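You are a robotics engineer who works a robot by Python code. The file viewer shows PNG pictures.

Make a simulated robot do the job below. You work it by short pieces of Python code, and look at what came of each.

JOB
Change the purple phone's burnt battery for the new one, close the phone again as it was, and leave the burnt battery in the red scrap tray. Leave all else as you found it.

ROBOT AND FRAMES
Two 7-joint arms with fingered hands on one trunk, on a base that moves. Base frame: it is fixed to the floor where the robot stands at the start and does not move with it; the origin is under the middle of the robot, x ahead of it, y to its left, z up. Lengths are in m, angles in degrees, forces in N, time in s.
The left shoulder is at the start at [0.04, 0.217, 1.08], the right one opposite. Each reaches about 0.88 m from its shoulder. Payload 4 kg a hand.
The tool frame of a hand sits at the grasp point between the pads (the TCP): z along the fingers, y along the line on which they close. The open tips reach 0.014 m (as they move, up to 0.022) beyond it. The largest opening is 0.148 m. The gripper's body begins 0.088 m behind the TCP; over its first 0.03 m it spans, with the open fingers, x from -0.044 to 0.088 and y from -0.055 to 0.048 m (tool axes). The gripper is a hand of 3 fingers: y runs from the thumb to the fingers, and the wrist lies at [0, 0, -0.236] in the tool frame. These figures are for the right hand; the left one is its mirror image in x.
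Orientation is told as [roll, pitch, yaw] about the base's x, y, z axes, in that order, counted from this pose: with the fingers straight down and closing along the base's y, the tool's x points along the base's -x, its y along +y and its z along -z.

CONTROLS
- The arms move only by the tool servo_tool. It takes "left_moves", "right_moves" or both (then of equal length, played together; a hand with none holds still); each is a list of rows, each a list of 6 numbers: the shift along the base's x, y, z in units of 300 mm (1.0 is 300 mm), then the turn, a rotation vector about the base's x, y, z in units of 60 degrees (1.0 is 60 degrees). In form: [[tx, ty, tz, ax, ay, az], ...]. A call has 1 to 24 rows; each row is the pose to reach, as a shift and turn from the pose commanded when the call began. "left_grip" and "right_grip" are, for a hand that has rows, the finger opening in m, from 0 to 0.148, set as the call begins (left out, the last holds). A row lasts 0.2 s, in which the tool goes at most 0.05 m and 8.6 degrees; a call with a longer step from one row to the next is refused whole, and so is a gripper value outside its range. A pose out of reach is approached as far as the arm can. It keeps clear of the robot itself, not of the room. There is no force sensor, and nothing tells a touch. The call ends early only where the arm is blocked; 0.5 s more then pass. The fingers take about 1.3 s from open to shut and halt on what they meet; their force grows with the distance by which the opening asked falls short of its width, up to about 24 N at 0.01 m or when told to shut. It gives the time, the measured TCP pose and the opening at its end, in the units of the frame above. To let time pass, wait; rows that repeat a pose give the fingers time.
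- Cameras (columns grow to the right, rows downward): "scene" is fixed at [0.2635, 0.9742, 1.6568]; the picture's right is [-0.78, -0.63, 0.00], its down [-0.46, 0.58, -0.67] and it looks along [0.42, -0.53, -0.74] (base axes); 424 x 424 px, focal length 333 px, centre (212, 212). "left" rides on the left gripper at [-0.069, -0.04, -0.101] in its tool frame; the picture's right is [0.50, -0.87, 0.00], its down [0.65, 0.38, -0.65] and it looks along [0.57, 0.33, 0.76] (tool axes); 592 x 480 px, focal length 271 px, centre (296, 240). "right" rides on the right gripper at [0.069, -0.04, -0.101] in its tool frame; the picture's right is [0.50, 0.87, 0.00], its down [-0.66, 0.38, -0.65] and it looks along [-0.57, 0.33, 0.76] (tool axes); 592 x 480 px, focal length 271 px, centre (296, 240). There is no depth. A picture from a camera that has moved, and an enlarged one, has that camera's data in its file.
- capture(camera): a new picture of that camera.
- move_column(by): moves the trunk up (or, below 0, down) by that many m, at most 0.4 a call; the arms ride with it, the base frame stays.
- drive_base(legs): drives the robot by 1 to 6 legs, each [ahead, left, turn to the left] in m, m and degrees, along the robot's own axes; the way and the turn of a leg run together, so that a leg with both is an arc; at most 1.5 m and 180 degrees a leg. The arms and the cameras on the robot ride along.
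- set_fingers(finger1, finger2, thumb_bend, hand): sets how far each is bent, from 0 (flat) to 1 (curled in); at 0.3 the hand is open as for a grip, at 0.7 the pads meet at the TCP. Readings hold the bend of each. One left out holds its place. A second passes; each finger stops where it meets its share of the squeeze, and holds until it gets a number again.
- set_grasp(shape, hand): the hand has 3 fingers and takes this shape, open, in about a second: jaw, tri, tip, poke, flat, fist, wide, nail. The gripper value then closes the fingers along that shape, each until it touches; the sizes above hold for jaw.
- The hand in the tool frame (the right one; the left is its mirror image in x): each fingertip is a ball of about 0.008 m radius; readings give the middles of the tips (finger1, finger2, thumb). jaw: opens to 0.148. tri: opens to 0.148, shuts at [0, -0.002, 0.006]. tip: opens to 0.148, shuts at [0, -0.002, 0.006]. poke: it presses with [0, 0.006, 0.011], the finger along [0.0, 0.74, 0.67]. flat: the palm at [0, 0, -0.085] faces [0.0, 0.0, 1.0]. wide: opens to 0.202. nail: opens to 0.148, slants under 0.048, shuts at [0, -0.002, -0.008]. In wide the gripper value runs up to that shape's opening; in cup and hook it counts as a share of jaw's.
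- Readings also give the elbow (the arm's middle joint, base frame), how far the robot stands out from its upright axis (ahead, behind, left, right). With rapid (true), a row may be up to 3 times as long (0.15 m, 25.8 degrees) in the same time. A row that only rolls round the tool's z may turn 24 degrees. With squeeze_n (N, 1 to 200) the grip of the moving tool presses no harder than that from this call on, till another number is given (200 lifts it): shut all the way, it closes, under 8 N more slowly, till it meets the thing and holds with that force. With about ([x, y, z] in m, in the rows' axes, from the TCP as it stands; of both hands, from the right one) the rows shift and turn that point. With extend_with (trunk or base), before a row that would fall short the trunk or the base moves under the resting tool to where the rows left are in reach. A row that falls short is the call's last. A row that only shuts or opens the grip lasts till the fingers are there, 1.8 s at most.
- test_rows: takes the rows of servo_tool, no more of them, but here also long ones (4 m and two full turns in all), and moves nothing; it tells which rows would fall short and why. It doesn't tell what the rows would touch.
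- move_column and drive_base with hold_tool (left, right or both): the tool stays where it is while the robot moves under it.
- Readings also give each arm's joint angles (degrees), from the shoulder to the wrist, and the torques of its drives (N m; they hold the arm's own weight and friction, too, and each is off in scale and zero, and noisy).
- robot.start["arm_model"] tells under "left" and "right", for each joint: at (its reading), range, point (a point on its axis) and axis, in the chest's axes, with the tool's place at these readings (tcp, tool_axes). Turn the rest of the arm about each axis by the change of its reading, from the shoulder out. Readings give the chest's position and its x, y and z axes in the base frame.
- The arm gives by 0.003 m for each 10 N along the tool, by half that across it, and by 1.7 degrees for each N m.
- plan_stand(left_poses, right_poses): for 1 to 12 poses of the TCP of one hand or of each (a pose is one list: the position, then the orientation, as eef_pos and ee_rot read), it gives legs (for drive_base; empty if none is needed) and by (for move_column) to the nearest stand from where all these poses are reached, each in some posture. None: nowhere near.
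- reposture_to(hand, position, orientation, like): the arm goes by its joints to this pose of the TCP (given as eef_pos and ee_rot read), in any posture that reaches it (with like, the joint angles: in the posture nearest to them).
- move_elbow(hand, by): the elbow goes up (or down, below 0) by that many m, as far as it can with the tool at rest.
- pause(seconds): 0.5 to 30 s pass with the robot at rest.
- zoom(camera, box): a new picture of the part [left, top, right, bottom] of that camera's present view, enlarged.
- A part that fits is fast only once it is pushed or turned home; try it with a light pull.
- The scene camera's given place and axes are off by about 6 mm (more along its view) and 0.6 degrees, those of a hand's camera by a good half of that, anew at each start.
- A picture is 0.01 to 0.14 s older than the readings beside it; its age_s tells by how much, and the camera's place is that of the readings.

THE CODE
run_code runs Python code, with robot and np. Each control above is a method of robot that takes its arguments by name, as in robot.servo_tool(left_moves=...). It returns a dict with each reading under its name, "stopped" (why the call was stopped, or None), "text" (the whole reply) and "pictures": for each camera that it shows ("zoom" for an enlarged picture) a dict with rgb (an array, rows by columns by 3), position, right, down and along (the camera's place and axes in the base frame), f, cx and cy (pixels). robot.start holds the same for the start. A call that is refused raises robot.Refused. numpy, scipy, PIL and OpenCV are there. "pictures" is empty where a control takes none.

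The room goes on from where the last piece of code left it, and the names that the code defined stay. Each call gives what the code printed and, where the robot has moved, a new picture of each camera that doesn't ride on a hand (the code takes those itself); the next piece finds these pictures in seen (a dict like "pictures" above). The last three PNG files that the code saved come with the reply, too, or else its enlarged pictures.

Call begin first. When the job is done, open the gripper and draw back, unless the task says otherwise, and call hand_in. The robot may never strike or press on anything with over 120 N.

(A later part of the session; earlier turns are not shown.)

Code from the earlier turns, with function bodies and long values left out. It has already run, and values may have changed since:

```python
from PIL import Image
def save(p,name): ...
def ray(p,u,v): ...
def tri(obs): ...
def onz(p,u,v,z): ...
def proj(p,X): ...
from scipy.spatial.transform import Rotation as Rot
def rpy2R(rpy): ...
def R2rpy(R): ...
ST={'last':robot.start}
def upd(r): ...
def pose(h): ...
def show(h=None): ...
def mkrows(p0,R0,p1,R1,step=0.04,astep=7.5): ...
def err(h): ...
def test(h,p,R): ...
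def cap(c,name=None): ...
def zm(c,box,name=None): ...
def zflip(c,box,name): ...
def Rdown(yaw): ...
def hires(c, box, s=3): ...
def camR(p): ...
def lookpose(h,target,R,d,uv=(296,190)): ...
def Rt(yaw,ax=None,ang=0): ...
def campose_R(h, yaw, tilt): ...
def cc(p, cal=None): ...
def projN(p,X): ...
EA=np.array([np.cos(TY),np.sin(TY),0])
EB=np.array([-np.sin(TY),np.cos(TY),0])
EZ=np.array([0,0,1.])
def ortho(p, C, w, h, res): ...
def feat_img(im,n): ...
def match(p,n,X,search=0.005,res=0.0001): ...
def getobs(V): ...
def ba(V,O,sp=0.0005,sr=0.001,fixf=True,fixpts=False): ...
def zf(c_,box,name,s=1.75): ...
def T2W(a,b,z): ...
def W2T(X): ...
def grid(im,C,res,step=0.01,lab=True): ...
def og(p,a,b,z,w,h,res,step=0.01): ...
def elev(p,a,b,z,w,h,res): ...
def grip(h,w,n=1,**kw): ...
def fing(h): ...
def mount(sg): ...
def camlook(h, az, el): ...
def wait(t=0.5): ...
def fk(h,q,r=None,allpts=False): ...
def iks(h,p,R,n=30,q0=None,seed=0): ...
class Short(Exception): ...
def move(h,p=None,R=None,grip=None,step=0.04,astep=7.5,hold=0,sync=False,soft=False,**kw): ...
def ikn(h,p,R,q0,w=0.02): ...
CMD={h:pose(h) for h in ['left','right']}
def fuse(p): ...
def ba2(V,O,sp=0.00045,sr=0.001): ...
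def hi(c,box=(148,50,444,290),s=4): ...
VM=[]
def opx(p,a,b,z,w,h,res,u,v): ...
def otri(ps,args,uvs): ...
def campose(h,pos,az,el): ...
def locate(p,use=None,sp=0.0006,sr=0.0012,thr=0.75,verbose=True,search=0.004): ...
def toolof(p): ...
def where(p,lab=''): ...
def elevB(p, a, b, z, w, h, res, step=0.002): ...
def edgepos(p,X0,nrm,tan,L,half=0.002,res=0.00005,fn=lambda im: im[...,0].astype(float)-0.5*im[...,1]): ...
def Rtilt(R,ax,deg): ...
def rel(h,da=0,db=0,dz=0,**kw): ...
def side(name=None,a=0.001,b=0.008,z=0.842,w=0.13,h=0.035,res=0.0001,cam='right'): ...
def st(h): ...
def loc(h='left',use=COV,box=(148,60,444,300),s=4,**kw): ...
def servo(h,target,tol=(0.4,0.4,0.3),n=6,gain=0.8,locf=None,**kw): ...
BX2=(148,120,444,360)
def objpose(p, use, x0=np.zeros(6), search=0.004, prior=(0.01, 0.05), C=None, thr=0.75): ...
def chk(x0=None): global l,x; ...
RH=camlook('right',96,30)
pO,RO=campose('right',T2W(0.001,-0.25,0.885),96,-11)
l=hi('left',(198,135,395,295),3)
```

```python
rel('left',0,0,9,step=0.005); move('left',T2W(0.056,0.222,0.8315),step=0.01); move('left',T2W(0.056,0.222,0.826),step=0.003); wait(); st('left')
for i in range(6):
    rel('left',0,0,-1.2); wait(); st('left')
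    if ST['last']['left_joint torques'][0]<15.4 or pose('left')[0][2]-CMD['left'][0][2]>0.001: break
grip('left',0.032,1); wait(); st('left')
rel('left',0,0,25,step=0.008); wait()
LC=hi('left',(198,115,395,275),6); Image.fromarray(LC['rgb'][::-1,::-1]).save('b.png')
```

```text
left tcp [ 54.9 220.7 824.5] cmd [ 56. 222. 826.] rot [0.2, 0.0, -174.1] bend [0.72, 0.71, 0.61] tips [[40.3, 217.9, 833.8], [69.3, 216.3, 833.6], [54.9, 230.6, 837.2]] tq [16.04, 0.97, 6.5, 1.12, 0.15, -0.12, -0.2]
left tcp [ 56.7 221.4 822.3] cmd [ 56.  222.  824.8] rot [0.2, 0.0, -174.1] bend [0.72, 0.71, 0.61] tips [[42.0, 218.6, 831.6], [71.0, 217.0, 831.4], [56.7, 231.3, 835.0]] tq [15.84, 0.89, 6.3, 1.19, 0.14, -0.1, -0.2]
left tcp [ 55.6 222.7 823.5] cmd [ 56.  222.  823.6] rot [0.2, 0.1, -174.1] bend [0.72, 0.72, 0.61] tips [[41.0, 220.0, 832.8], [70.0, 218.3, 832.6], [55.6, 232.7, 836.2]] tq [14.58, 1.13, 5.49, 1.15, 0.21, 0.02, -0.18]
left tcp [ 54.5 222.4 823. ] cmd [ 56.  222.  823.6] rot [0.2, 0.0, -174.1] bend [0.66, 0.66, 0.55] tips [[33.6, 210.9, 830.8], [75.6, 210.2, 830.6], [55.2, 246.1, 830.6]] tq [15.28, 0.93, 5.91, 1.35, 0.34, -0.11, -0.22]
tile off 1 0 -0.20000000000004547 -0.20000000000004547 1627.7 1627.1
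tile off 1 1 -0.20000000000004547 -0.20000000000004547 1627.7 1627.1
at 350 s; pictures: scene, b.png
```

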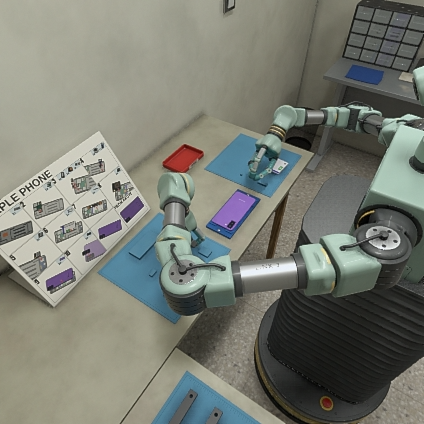

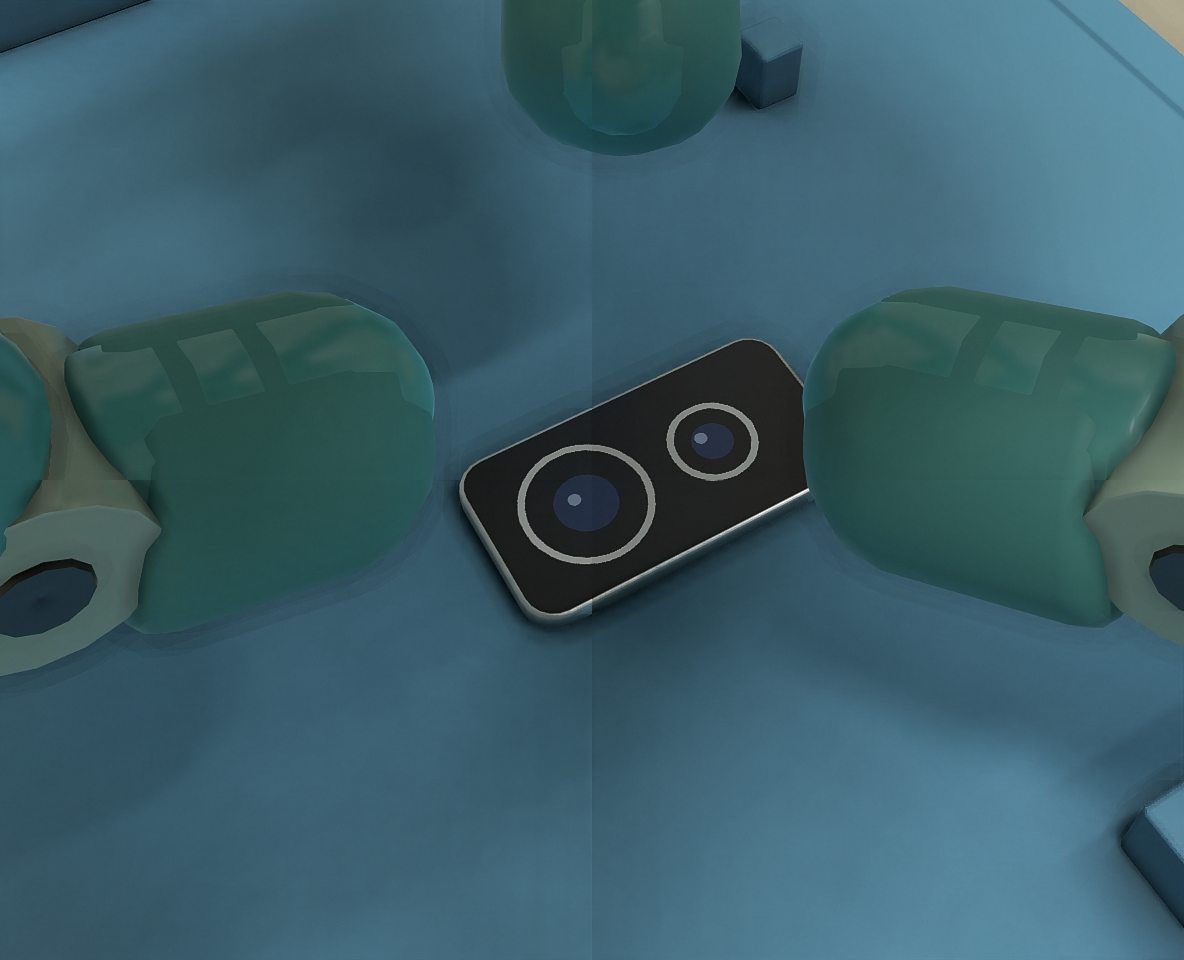

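```python
rel('left',0,0,30,step=0.02); upd(robot.set_grasp(shape='jaw',hand='left'))
move('left',T2W(0.0015,0.034,0.88),Rdown(186.1),grip=0.10)
move('left',T2W(0.0015,0.034,0.857),step=0.008); wait()
COV=['F','T1','T2']
def loc(h='left',use=None,box=(148,60,444,300),s=4,**kw):
    l=hi(h,box,s); locate(l,use=use or COV,sp=0.002,**kw); t,R=where(l); return l,t,R
l,t,R=servo('left',[0.00145,0.035,0.8513],tol=(0.5,0.6,0.4),box=BX2)
grip('left',0.0,1,squeeze_n=14); wait(); fing('left'); st('left')
l,t,R=loc(box=BX2); Image.fromarray(l['rgb'][::-1,::-1]).save('b.png')
c0=cap('right'); uv=projN(c0,T2W(0.001,-0.02,0.84)); OB=[uv[0]-75,uv[1]-55,uv[0]+75,uv[1]+66]
zf('right',OB,'a.png');
```

```text
tool(T mm) [  1.35  33.22 856.47] rpy [   0.01    0.06 -174.05] cmd [  1.5  34.  857. ]
 tool(T mm) [  0.1   37.19 851.9 ] rpy [  -0.03   -0.01 -174.06] cmd [  1.5   35.43 852.87]
 tool(T mm) [  1.26  35.2  850.68] rpy [  -0.01    0.06 -174.07] cmd [  2.58  33.67 852.38]
 tool(T mm) [  1.3   35.31 850.75] rpy [  -0.01    0.06 -174.06] cmd [  2.58  33.67 852.88]
 tool(T mm) [  1.24  35.45 851.95] rpy [  -0.01    0.04 -174.06] cmd [  2.58  33.67 853.31]
 tool(T mm) [  0.9   34.85 851.67] rpy [  -0.01   -0.03 -174.07] cmd [  2.58  33.31 852.8 ]
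left jaw w 0.076 bend [0.5, 0.49, 0.5] r [45.1 47.5 45.4] z [6.2 6.4 6. ] xy [-39.3  22.1  41.3  23.5  -0.2 -45.4]
left tcp [  2.2  34.1 852.6] cmd [  2.6  33.3 852.8] rot [-0.1, 0.0, -174.0] bend [0.5, 0.49, 0.5] tips [[-37.1, 12.0, 846.4], [43.5, 10.6, 846.2], [2.0, 79.5, 846.7]] tq [15.6, -0.77, 6.77, 1.65, 0.26, -0.37, -0.12]
located with ['F', 'T1', 'T2'] dd [-0.8617  0.8626 -0.626 ] [-0.0081  0.0008  0.0247] res 0.16
 tool(T mm) [  0.8   35.32 852.26] rpy [  -0.01   -0.04 -174.03] cmd [  2.58  33.31 852.8 ]
at 364 s; pictures: scene, b.png, a.png
```

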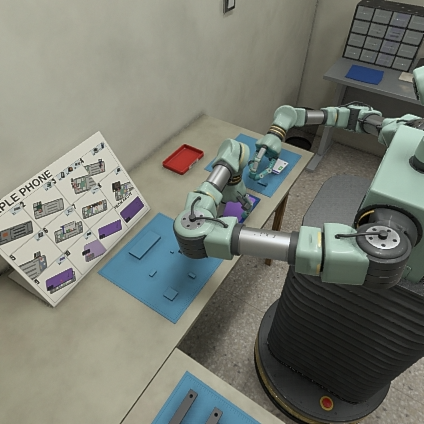

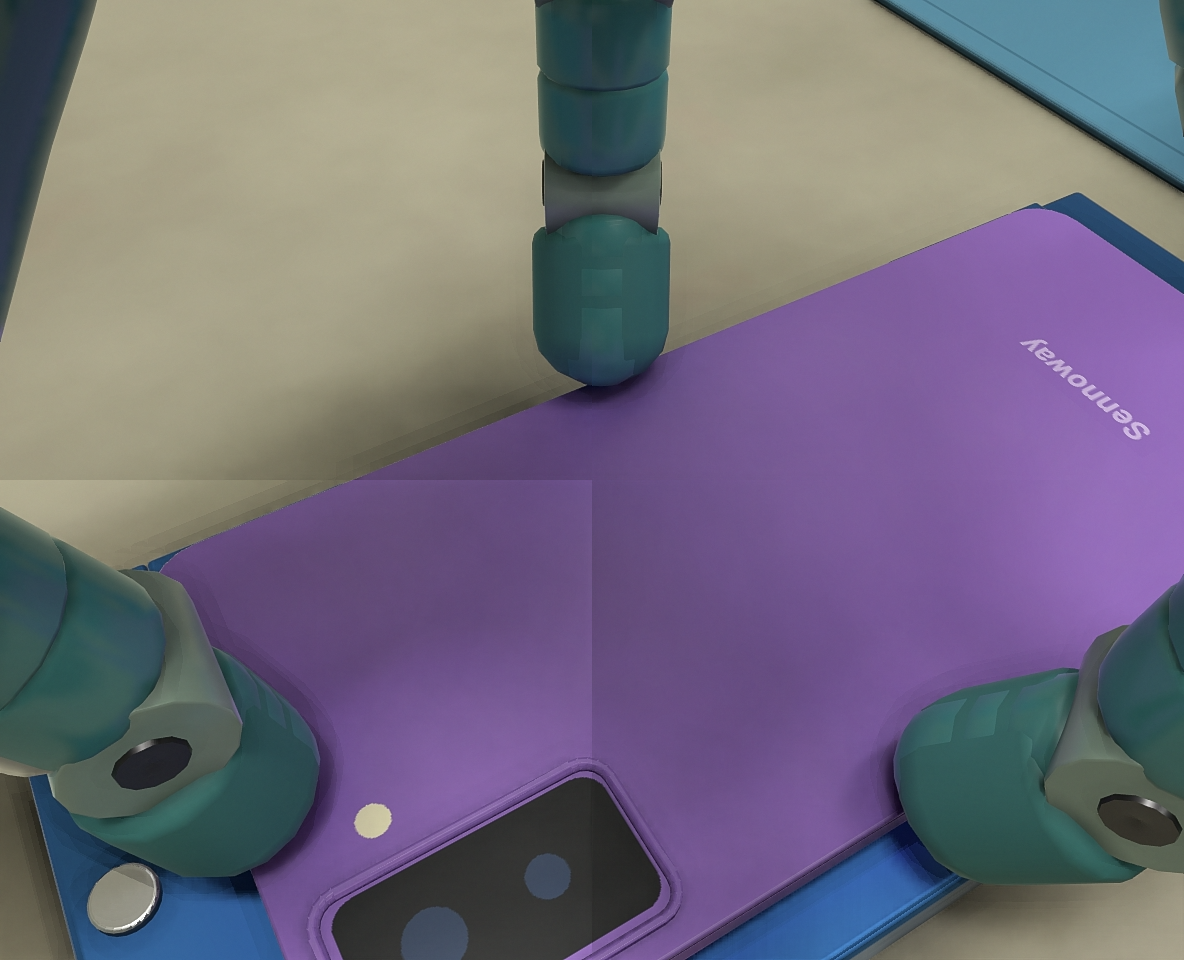

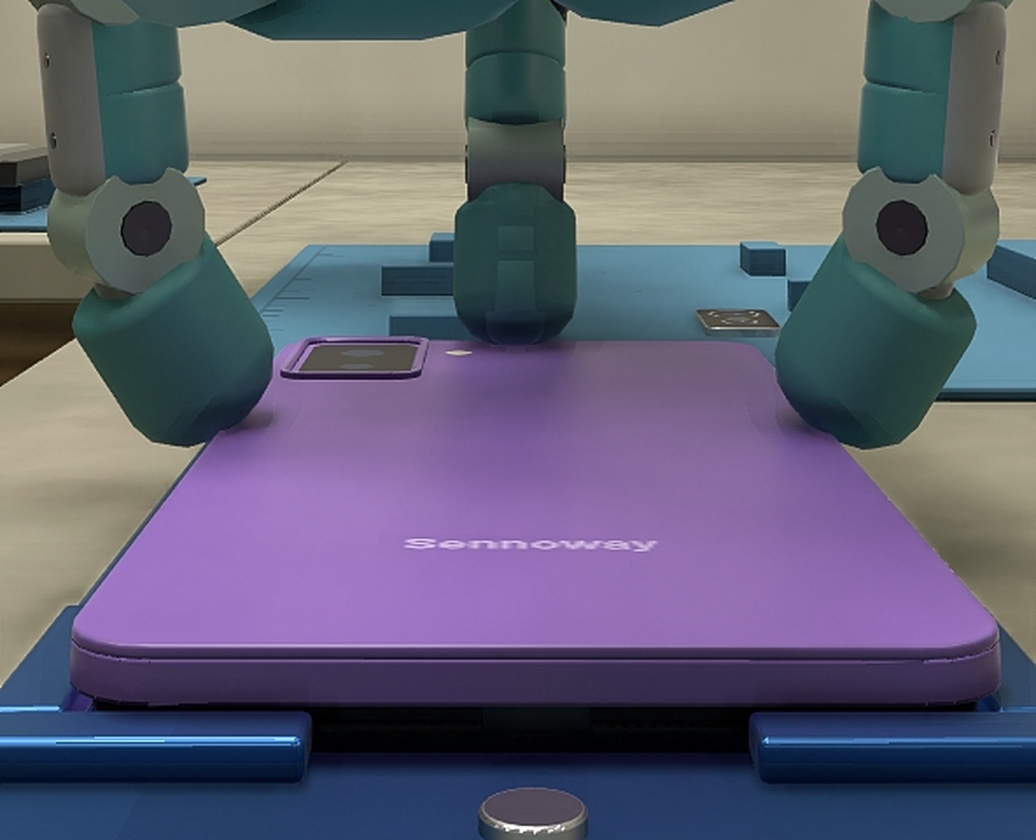

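```python
rel('left',-0.5,0.3,3.0,step=0.003); wait(); st('left')
zf('right',OB,'a.png');
```

```text
left tcp [  1.3  35.3 854. ] cmd [  2.1  33.6 855.8] rot [-0.3, 0.0, -174.0] bend [0.5, 0.49, 0.5] tips [[-38.8, 14.2, 848.5], [43.0, 14.1, 848.3], [1.2, 80.5, 847.9]] tq [17.7, -2.23, 7.53, 1.54, 0.35, -0.55, -0.18]
at 365 s; pictures: scene, a.png
```

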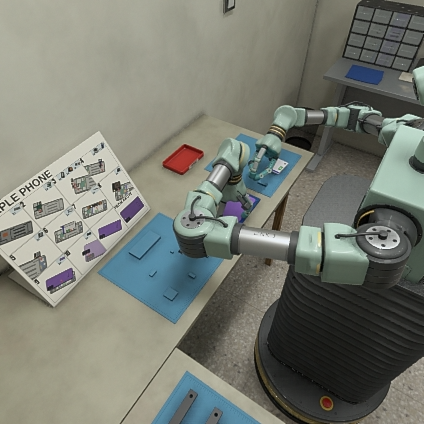

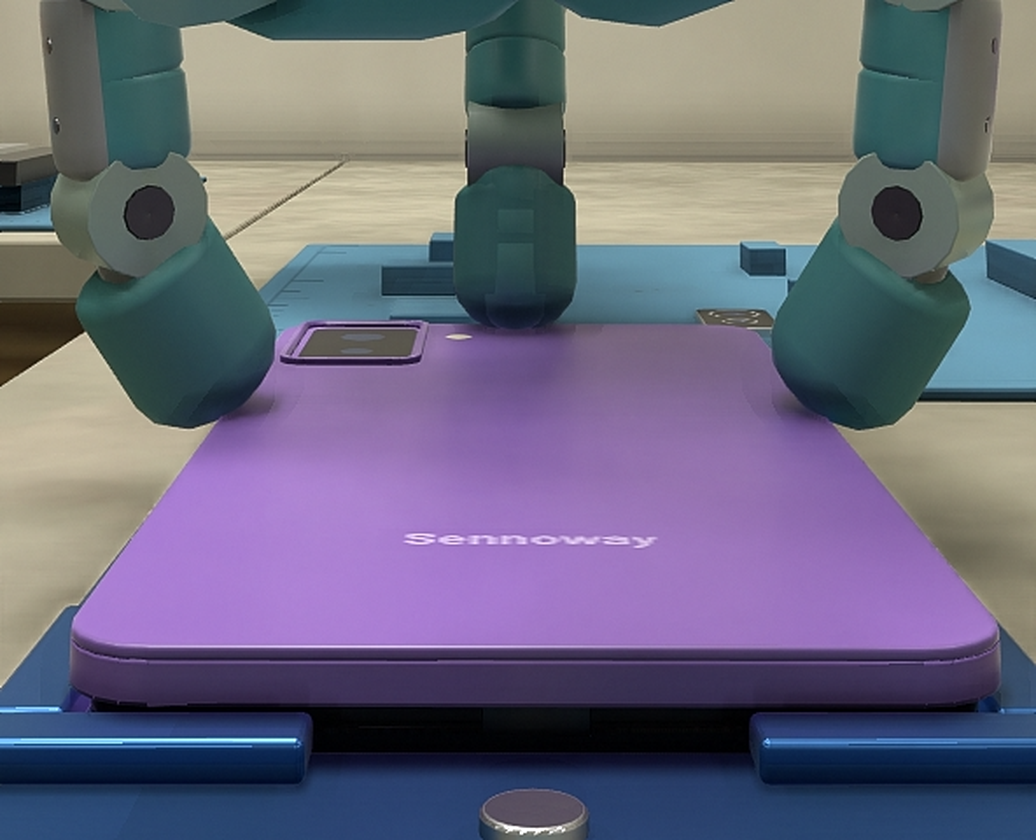

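```python
rel('left',0,0.8,2.0,step=0.003); wait(); st('left')
zf('right',OB,'a.png');
```

```text
left tcp [  2.   35.9 855.7] cmd [  2.1  34.4 857.8] rot [-0.3, -0.1, -174.1] bend [0.5, 0.49, 0.5] tips [[-38.2, 14.9, 850.3], [42.6, 13.9, 849.2], [1.9, 81.1, 849.6]] tq [18.01, -0.86, 7.73, 0.98, -0.06, -0.58, -0.23]
at 366 s; pictures: scene, a.png
```

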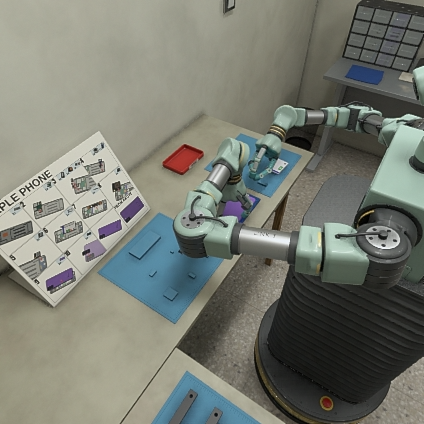

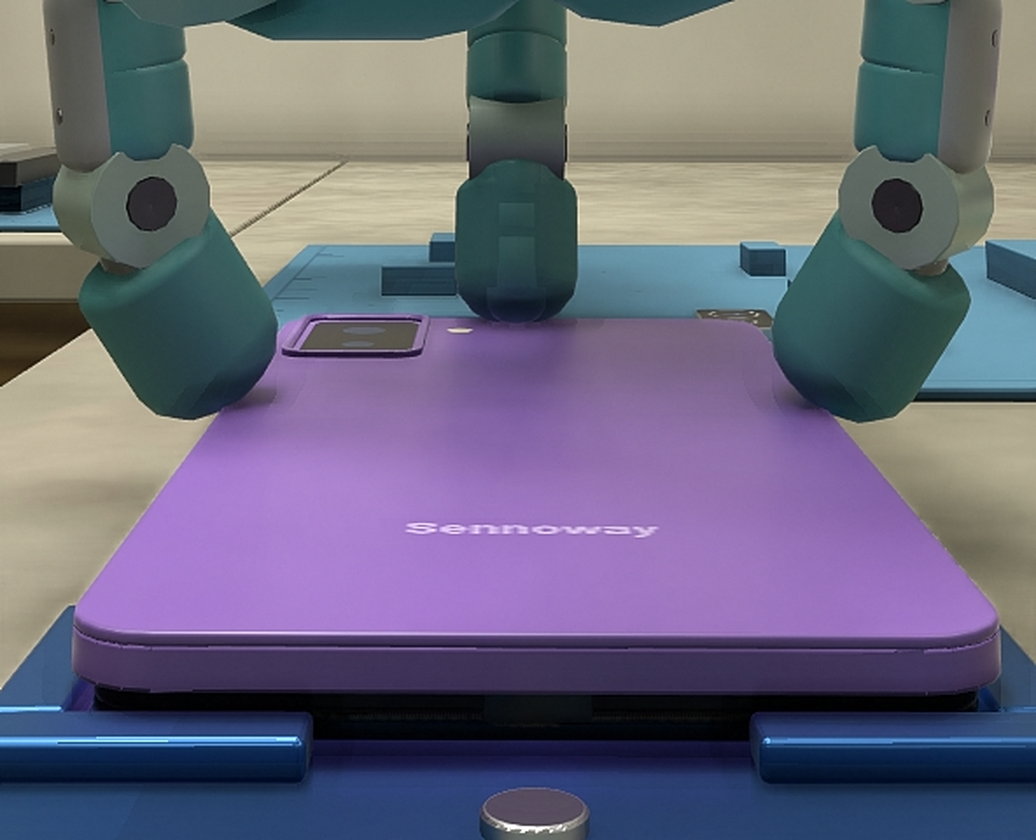

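```python
x=np.zeros(6); x[2]=0.002
rel('left',-0.6,-0.3,-4.5,step=0.002); wait(); chk(); st('left')
move('left',None,Rtilt(CMD['left'][1],EA,-0.4),squeeze_n=24)
rel('left',3,0,0,step=0.001); wait(); chk(); st('left')
rel('left',2.5,0,0,step=0.001); wait(); chk(); st('left')
zf('right',OB,'a.png');
```

```text
tool(T mm) [  1.13  35.86 853.03] rpy [   0.42    0.1  -174.11] cmd [  1.48  34.11 853.3 ]
obj ['F', 'T1', 'T2'] shift [ 0.31 -0.58  0.5 ] rot [ 0.16 -0.06 -0.05] res 0.0
left tcp [  1.8  36.  852.4] cmd [  1.5  34.1 853.3] rot [0.4, 0.1, -174.2] bend [0.5, 0.49, 0.5] tips [[-38.4, 15.0, 847.1], [42.3, 14.8, 846.7], [1.8, 81.2, 845.8]] tq [15.97, -1.03, 6.56, 1.59, 0.22, -0.43, -0.16]
 tool(T mm) [  1.27  35.73 853.4 ] rpy [   0.62   -0.09 -173.82] cmd [  4.48  34.11 853.3 ]
obj ['F', 'T1', 'T2'] shift [-0.07 -0.65  1.07] rot [ 0.11 -0.   -0.05] res 0.0
left tcp [  1.2  36.2 853.9] cmd [  4.5  34.1 853.3] rot [0.6, -0.1, -173.9] bend [0.5, 0.49, 0.5] tips [[-38.9, 14.9, 848.8], [41.7, 14.6, 848.9], [1.0, 81.3, 847.1]] tq [17.33, -1.35, 7.29, 0.21, -0.89, -1.39, -0.31]
 tool(T mm) [  2.05  35.78 852.77] rpy [   0.64   -0.25 -173.59] cmd [  6.98  34.11 853.3 ]
obj ['F', 'T1', 'T2'] shift [ 0.5  -0.56  0.26] rot [-0.05  0.19 -0.09] res 0.03
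left tcp [  2.7  36.  852.5] cmd [  7.   34.1 853.3] rot [0.7, -0.2, -173.6] bend [0.5, 0.5, 0.5] tips [[-38.4, 14.2, 846.7], [42.7, 13.9, 846.6], [2.2, 81.1, 845.6]] tq [18.04, -1.38, 7.47, -0.44, -1.62, -2.03, -0.39]
at 371 s; pictures: scene, a.png
```

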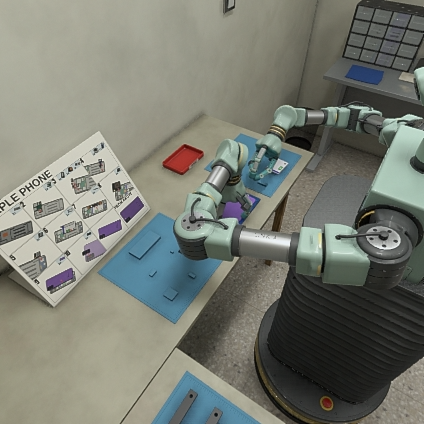

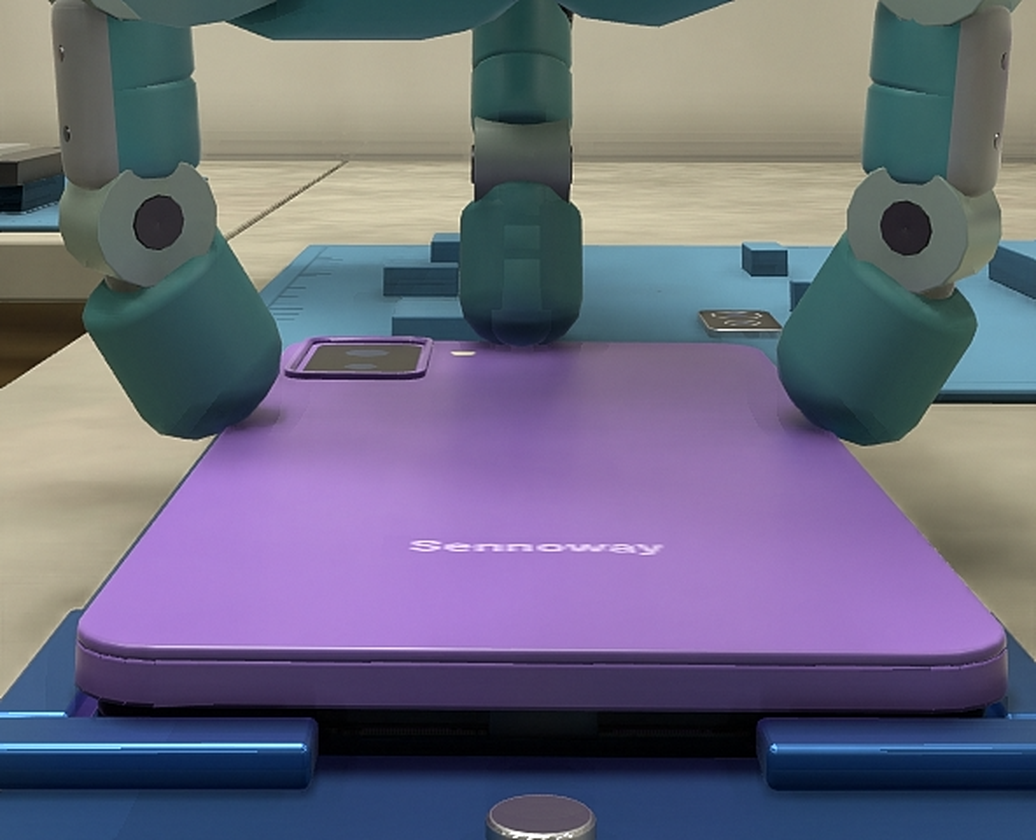

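```python
z0=x[2]
for i in range(5):
    rel('left',0,0,1.3); chk(); st('left')
    if x[2]>0.0016: break
zf('right',OB,'a.png');
```

```text
tool(T mm) [  2.06  35.78 852.77] rpy [   0.64   -0.26 -173.59] cmd [  6.98  34.11 854.6 ]
obj ['F', 'T1', 'T2'] shift [ 0.54 -0.56  0.19] rot [-0.11  0.25 -0.12] res 0.01
left tcp [  2.7  36.  852.5] cmd [  7.   34.1 854.6] rot [0.7, -0.2, -173.6] bend [0.5, 0.5, 0.5] tips [[-38.4, 14.2, 846.7], [42.7, 13.9, 846.6], [2.2, 81.1, 845.6]] tq [19.0, -1.59, 7.71, -0.68, -1.57, -1.95, -0.46]
 tool(T mm) [  2.27  35.79 852.67] rpy [   0.6    -0.44 -173.55] cmd [  6.98  34.11 855.9 ]
obj ['F', 'T1', 'T2'] shift [ 0.63 -0.52  0.16] rot [ 0.01  0.42 -0.07] res 0.01
left tcp [  2.8  36.  852.7] cmd [  7.   34.1 855.9] rot [0.6, -0.5, -173.6] bend [0.5, 0.5, 0.5] tips [[-38.3, 14.2, 847.1], [42.8, 13.9, 846.6], [2.3, 81.1, 845.9]] tq [19.75, -1.51, 8.37, -0.6, -1.68, -1.98, -0.42]
 tool(T mm) [  2.36  35.59 853.7 ] rpy [   0.45   -0.85 -173.46] cmd [  6.98  34.11 857.2 ]
obj ['F', 'T1', 'T2'] shift [ 0.54 -0.6   1.11] rot [ 0.26  0.91 -0.  ] res 0.03
left tcp [  2.5  36.3 853.7] cmd [  7.   34.1 857.2] rot [0.4, -0.9, -173.4] bend [0.5, 0.5, 0.5] tips [[-38.6, 14.4, 848.3], [43.0, 16.2, 846.9], [1.8, 81.5, 847.1]] tq [21.45, -1.65, 9.39, -0.26, -1.87, -2.37, -0.47]
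 tool(T mm) [  2.2   35.49 854.43] rpy [   0.32   -0.91 -173.51] cmd [  6.98  34.11 858.5 ]
obj ['F', 'T1', 'T2'] shift [ 0.31 -0.67  1.76] rot [ 0.4   0.99 -0.06] res 0.02
left tcp [  2.6  36.3 854.1] cmd [  7.   34.1 858.5] rot [0.4, -0.9, -173.5] bend [0.5, 0.5, 0.5] tips [[-38.5, 14.4, 848.7], [43.1, 16.1, 847.3], [2.0, 81.5, 847.5]] tq [21.35, -1.06, 9.51, 0.05, -1.84, -2.32, -0.41]
at 372 s; pictures: scene, a.png
```

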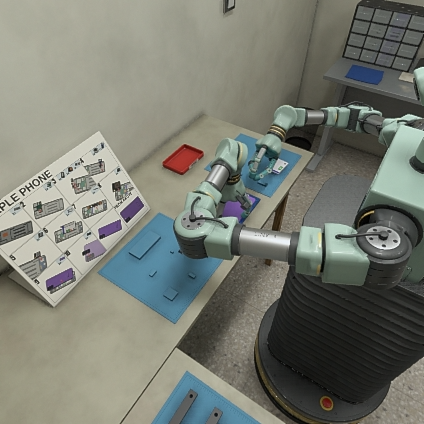

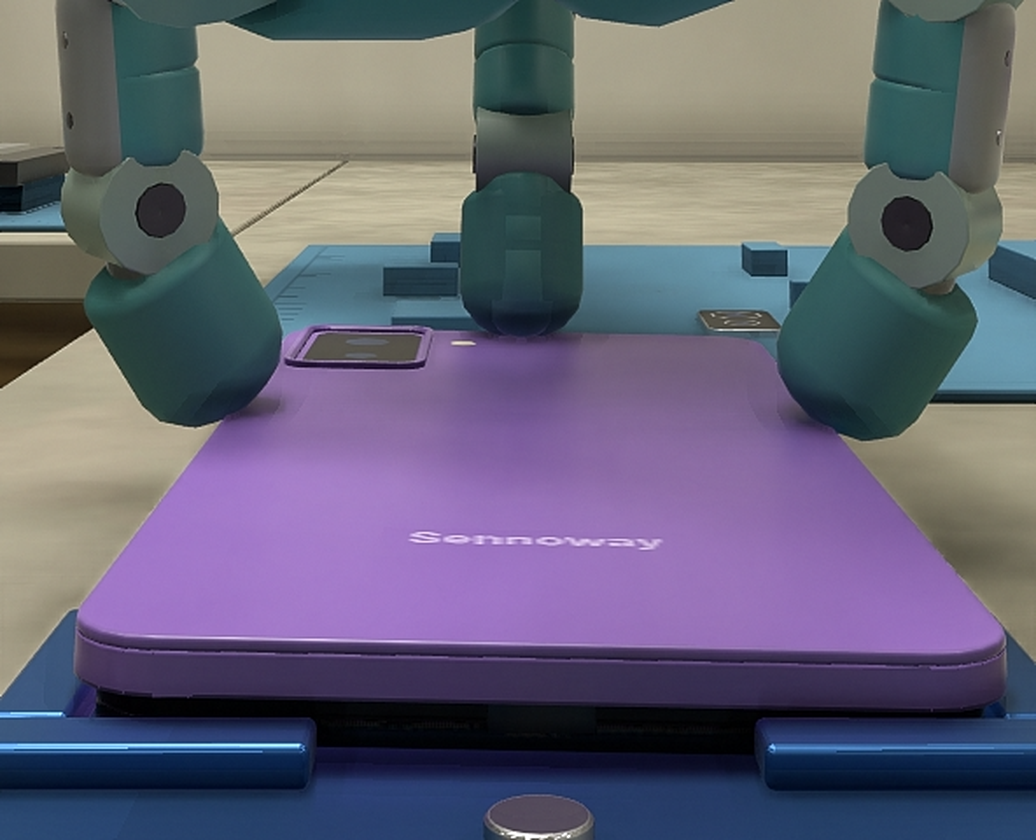

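```python
def jac(h,q):
    p0,R0=fk(h,q); J=np.zeros((6,7))
    for i in range(7):
        q2=np.array(q,float); q2[i]+=0.01; p,R=fk(h,q2)
        J[:3,i]=(p-p0)/np.radians(0.01); J[3:,i]=Rot.from_matrix(R@R0.T).as_rotvec()/np.radians(0.01)
    return J
TT=np.array([EA,EB,EZ])
def wrench(h,tq,tq0,q=None):
    # force that the hand puts on the world, table axes
    J=jac(h,q or ST['last'][h+'_joint angles']); d=np.array(tq)-np.array(tq0); w=1/np.array([0.35,0.35,0.25,0.2,0.05,0.05,0.03])
    A=np.vstack([J.T*w[:,None],np.hstack([np.zeros((3,3)),np.eye(3)/0.25])]); s=np.linalg.lstsq(A,np.concatenate([d*w,np.zeros(3)]),rcond=None)[0]
    return np.round(TT@s[:3],1),np.round(TT@s[3:],2)
TQ0=[16.3,-0.5,6.4,1.27,0.13,-0.12,-0.19]
for tq in ([17.85,-0.88,6.94,1.19,0.25,-0.05,-0.2],[17.2,-0.75,6.93,1.3,0.17,-0.15,-0.19],[19.4,-0.28,7.49,0.33,-0.84,-0.68,-0.3],[18.04,-1.38,7.47,-0.44,-1.62,-2.03,-0.39],[19.75,-1.51,8.37,-0.6,-1.68,-1.98,-0.42],[21.45,-1.65,9.39,-0.26,-1.87,-2.37,-0.47],[21.35,-1.06,9.51,0.05,-1.84,-2.32,-0.41]):
    print(wrench('left',tq,TQ0))
print(np.round(jac('left',ST['last']['left_joint angles']),2))
rel('left',-1.5,0,-4.0,step=0.001); rel('left',-3.5,0.5,-1.2,step=0.001); wait(); chk(); st('left'); print(wrench('left',ST['last']['left_joint torques'],TQ0))
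```

```text
(array([ 0.3, -0.4,  2.9]), array([ 0.12,  0.18, -0.01]))
(array([ 0.1, -0.4,  1.9]), array([ 0.03,  0.05, -0.  ]))
(array([ 4.4, -0.1,  3.5]), array([ 0.22,  0.05, -0.11]))
(array([ 8.7, -4.5, -1.9]), array([ 0.07,  0.1 , -0.2 ]))
(array([ 9.4, -4.4,  1.6]), array([ 0.2 ,  0.23, -0.23]))
(array([ 9.7, -5.1,  4.5]), array([ 0.06,  0.04, -0.28]))
(array([ 8.8, -4.1,  4.7]), array([-0.15, -0.15, -0.22]))
[[ 0.27  0.11  0.15 -0.24 -0.23 -0.16 -0.  ]
 [ 0.03  0.47 -0.18 -0.12 -0.06  0.12 -0.  ]
 [ 0.41 -0.03  0.3   0.04  0.    0.    0.  ]
 [ 0.12  0.16 -0.87 -0.12 -0.26  0.53  0.01]
 [-0.99  0.02 -0.46 -0.09  0.96  0.69  0.  ]
 [-0.    0.99  0.15 -0.99 -0.06  0.49  1.  ]]
 tool(T mm) [  1.54  35.7  852.93] rpy [   0.65    0.04 -173.78] cmd [  1.98  34.61 853.3 ]
obj ['F', 'T1', 'T2'] shift [ 0.12 -0.59  0.52] rot [ 0.09 -0.04 -0.07] res 0.03
left tcp [  2.2  36.3 852.8] cmd [  2.   34.6 853.3] rot [0.6, 0.0, -173.8] bend [0.5, 0.5, 0.5] tips [[-37.5, 15.1, 846.8], [42.8, 14.7, 847.1], [1.9, 81.4, 846.0]] tq [16.64, -1.73, 6.98, 1.57, -0.02, -0.92, -0.27]
(array([ 0.8, -3.3, -0.5]), array([-0.14, -0.1 , -0.08]))
at 375 s; pictures: scene, 906_zoom.png, 907_zoom.png, 908_zoom.png
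```

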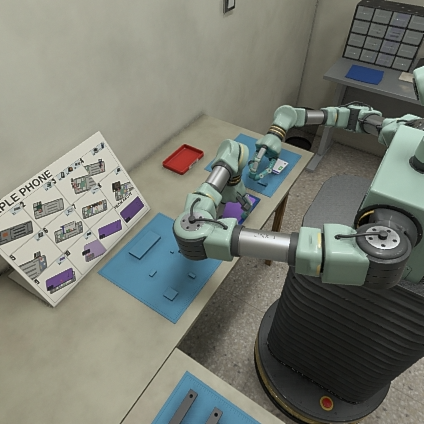

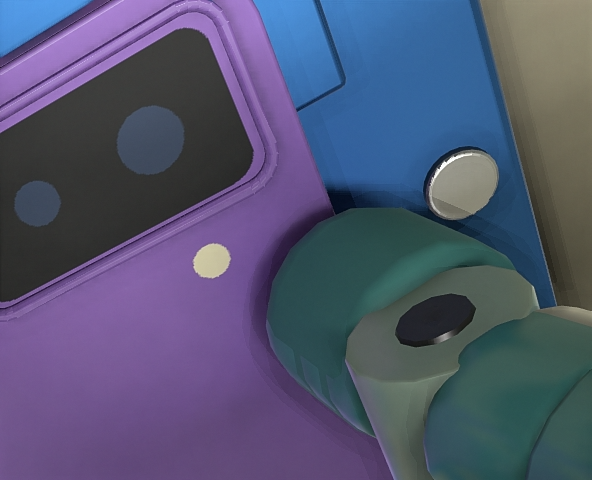

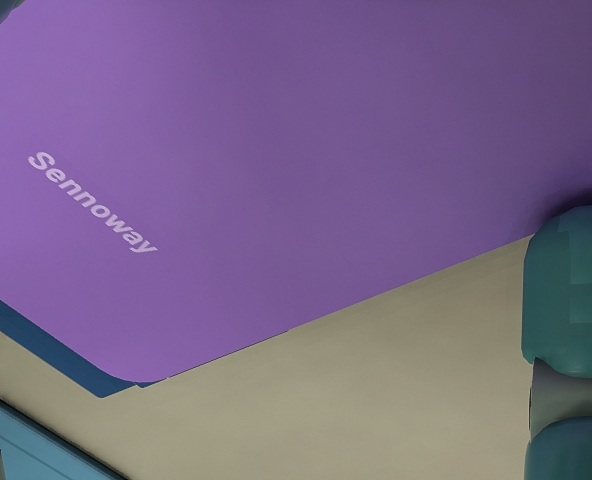

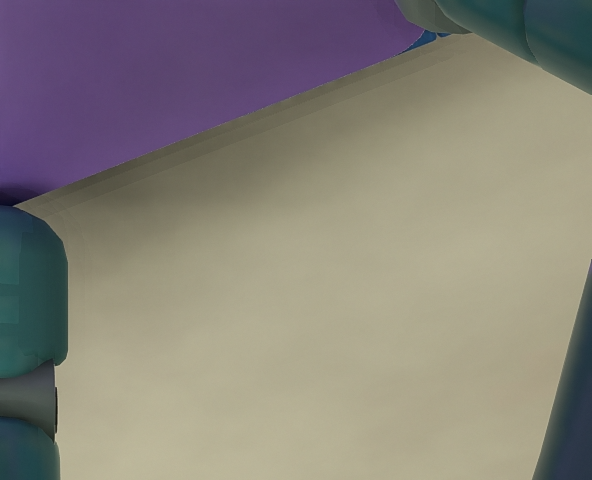

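```python
pT=T2W(0.171,0.095,0.843); q,e=ikn('left',pT,Rdown(96),np.array(ST['last']['left_joint angles'])); print(q,e)
print(test('left',pT+[0,0,0.02],Rdown(96)))
ims=[og(v,0.13,0.15,0.8225,0.22,0.08,0.0003) if 0 else og(v,0.13,0.15,0.8225,0.08,0.22,0.0003) for v in VM]
Image.fromarray(np.hstack(ims)).save('a.png')
zf('right',[100,140,260,270],'b.png');
```

```text
[  86.6852   13.2594  -94.6021   55.5022 -120.6708  100.7229   10.5157] 0.03606082824242394
every row is in reach
left fingertips at the last pose, as now bent (base frame): [[0.825, 0.482, 0.856], [0.833, 0.402, 0.856], [0.894, 0.449, 0.856]]
at 375 s; pictures: scene, a.png, b.png
```

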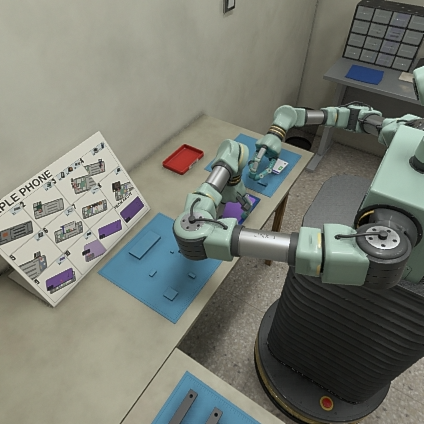

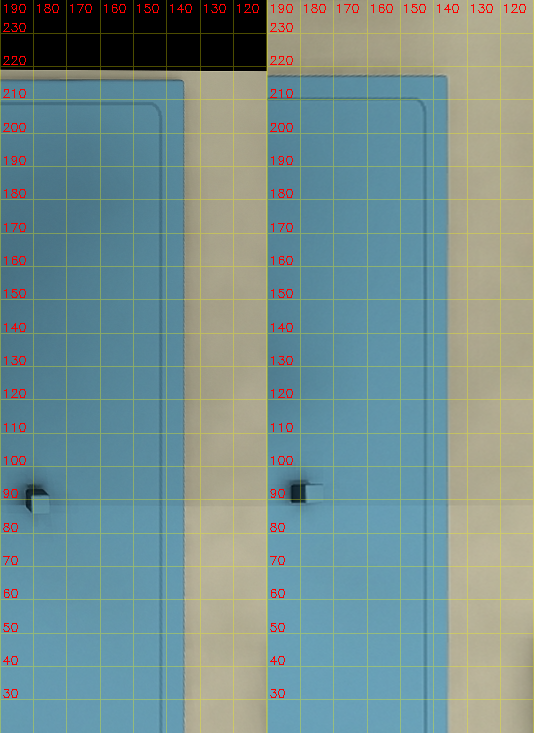

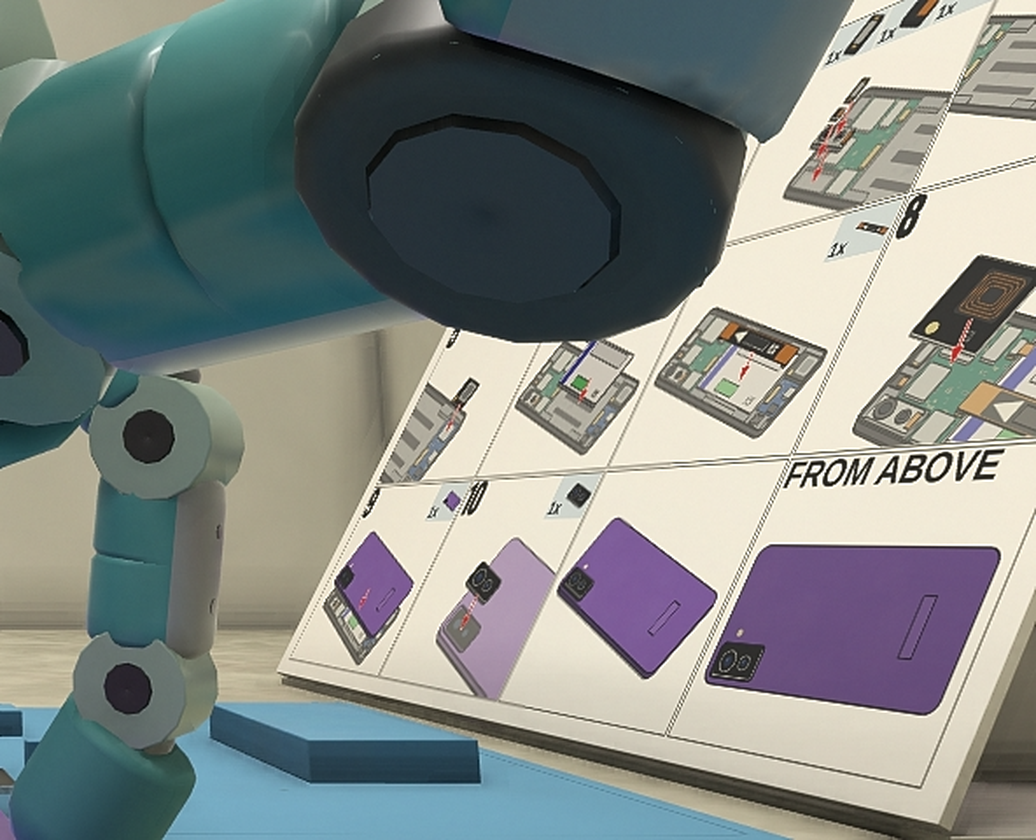

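```python
move('left',T2W(0.0012,0.0355,0.8535),Rdown(186.1)); rel('left',0,0,10,step=0.004); wait(); st('left'); print(wrench('left',ST['last']['left_joint torques'],TQ0))
move('left',T2W(0.12,0.06,0.8635),Rdown(150),step=0.012,astep=4); 
move('left',T2W(0.171,0.090,0.8635),Rdown(96.1),step=0.012,astep=4); wait(); st('left'); fing('left')
pO,RO=campose('right',T2W(0.137,-0.19,0.880),96,-11); move('right',pO,RO); wait(); show('right')
c0=cap('right'); uv=projN(c0,T2W(0.137,0.06,0.83)); OB=[uv[0]-105,uv[1]-75,uv[0]+105,uv[1]+95]
zf('right',OB,'a.png'); c0=cap('left'); Image.fromarray(c0['rgb'][::-1,::-1]).save('b.png')
```

```text
left tcp [  0.1  35.8 863.1] cmd [  1.2  35.5 863.5] rot [-0.2, 0.1, -173.8] bend [0.5, 0.49, 0.5] tips [[-39.6, 14.7, 856.8], [41.2, 13.6, 857.3], [0.1, 80.0, 857.8]] tq [17.4, -0.06, 6.93, 1.07, 0.14, -0.17, -0.18]
(array([0.7, 0.5, 2. ]), array([-0.16,  0.15,  0.01]))
left tcp [171.2  89.6 861.7] cmd [171.   90.  863.5] rot [0.2, -0.1, 96.0] bend [0.7, 0.7, 0.47] tips [[167.7, 96.7, 854.9], [167.8, 83.2, 854.9], [221.1, 90.1, 855.1]] tq [20.35, -0.58, 5.23, -0.35, 0.09, -0.16, -0.18]
left jaw w 0.0393 bend [0.7, 0.7, 0.47] r [ 7.9  7.2 49.9] z [6.8 6.8 6.4] xy [ -7.1   3.5   6.4   3.4  -0.5 -49.9]
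right [0.8344, 0.2818, 0.8997] [40.8, -49.0, 46.6] w 0.0001 q [63.5, 32.0, -60.2, 72.9, -84.8, 75.8, 33.1] stop None t 386.0
at 386 s; pictures: scene, a.png, b.png
```

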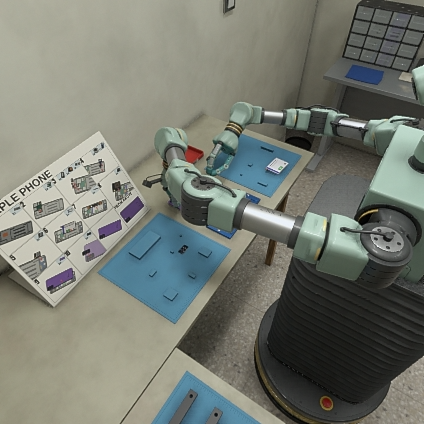

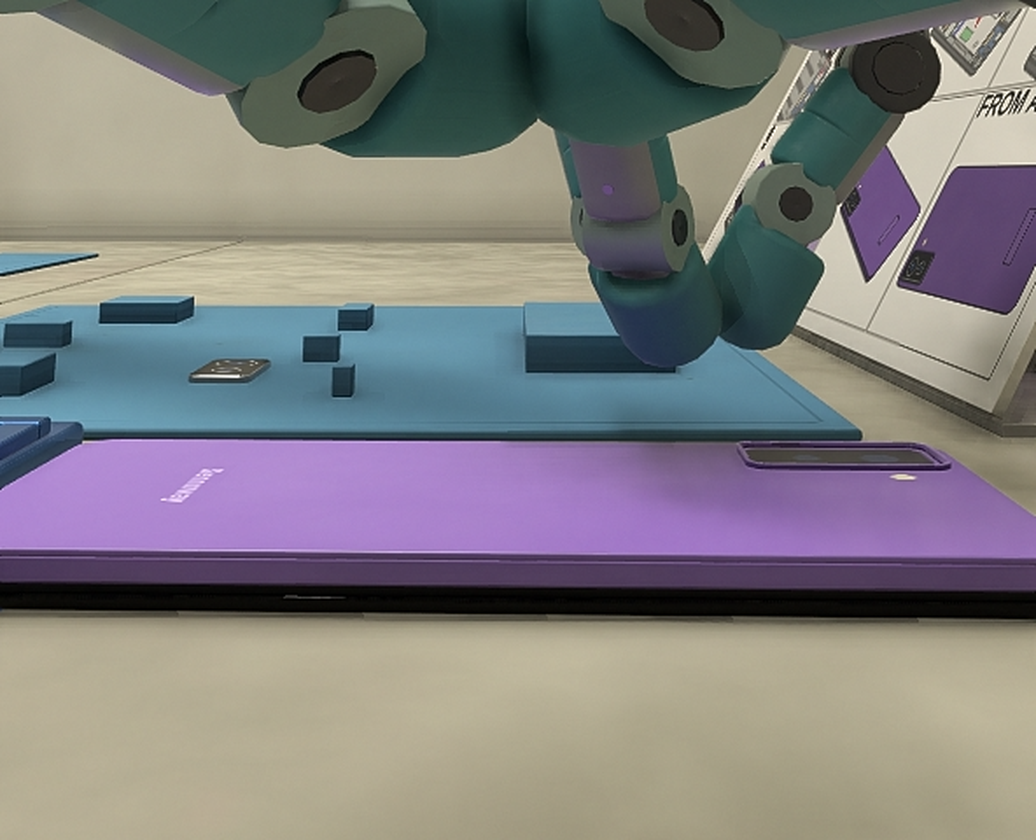

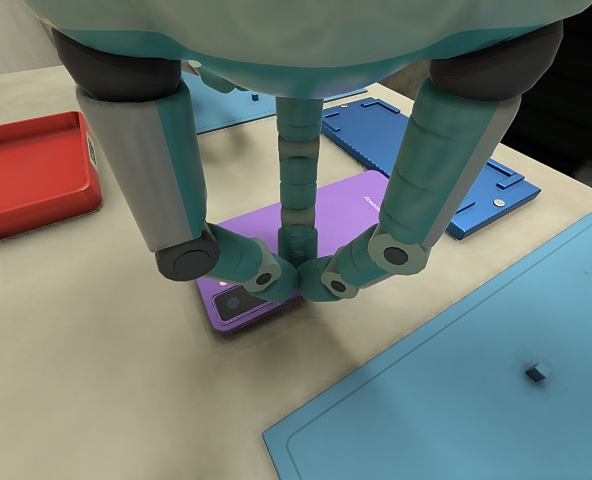

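```python
move('left',T2W(0.160,0.07,0.89),Rdown(96.1),grip=0.104,hold=4,step=0.02); wait()
l=hi('left',(148,60,444,300),4); Image.fromarray(l['rgb'][::-1,::-1]).save('b.png')
Image.fromarray(og(l,0.135,0.06,0.829,0.18,0.22,0.00025)).save('a.png')
```

```text
at 388 s; pictures: scene, b.png, a.png
```

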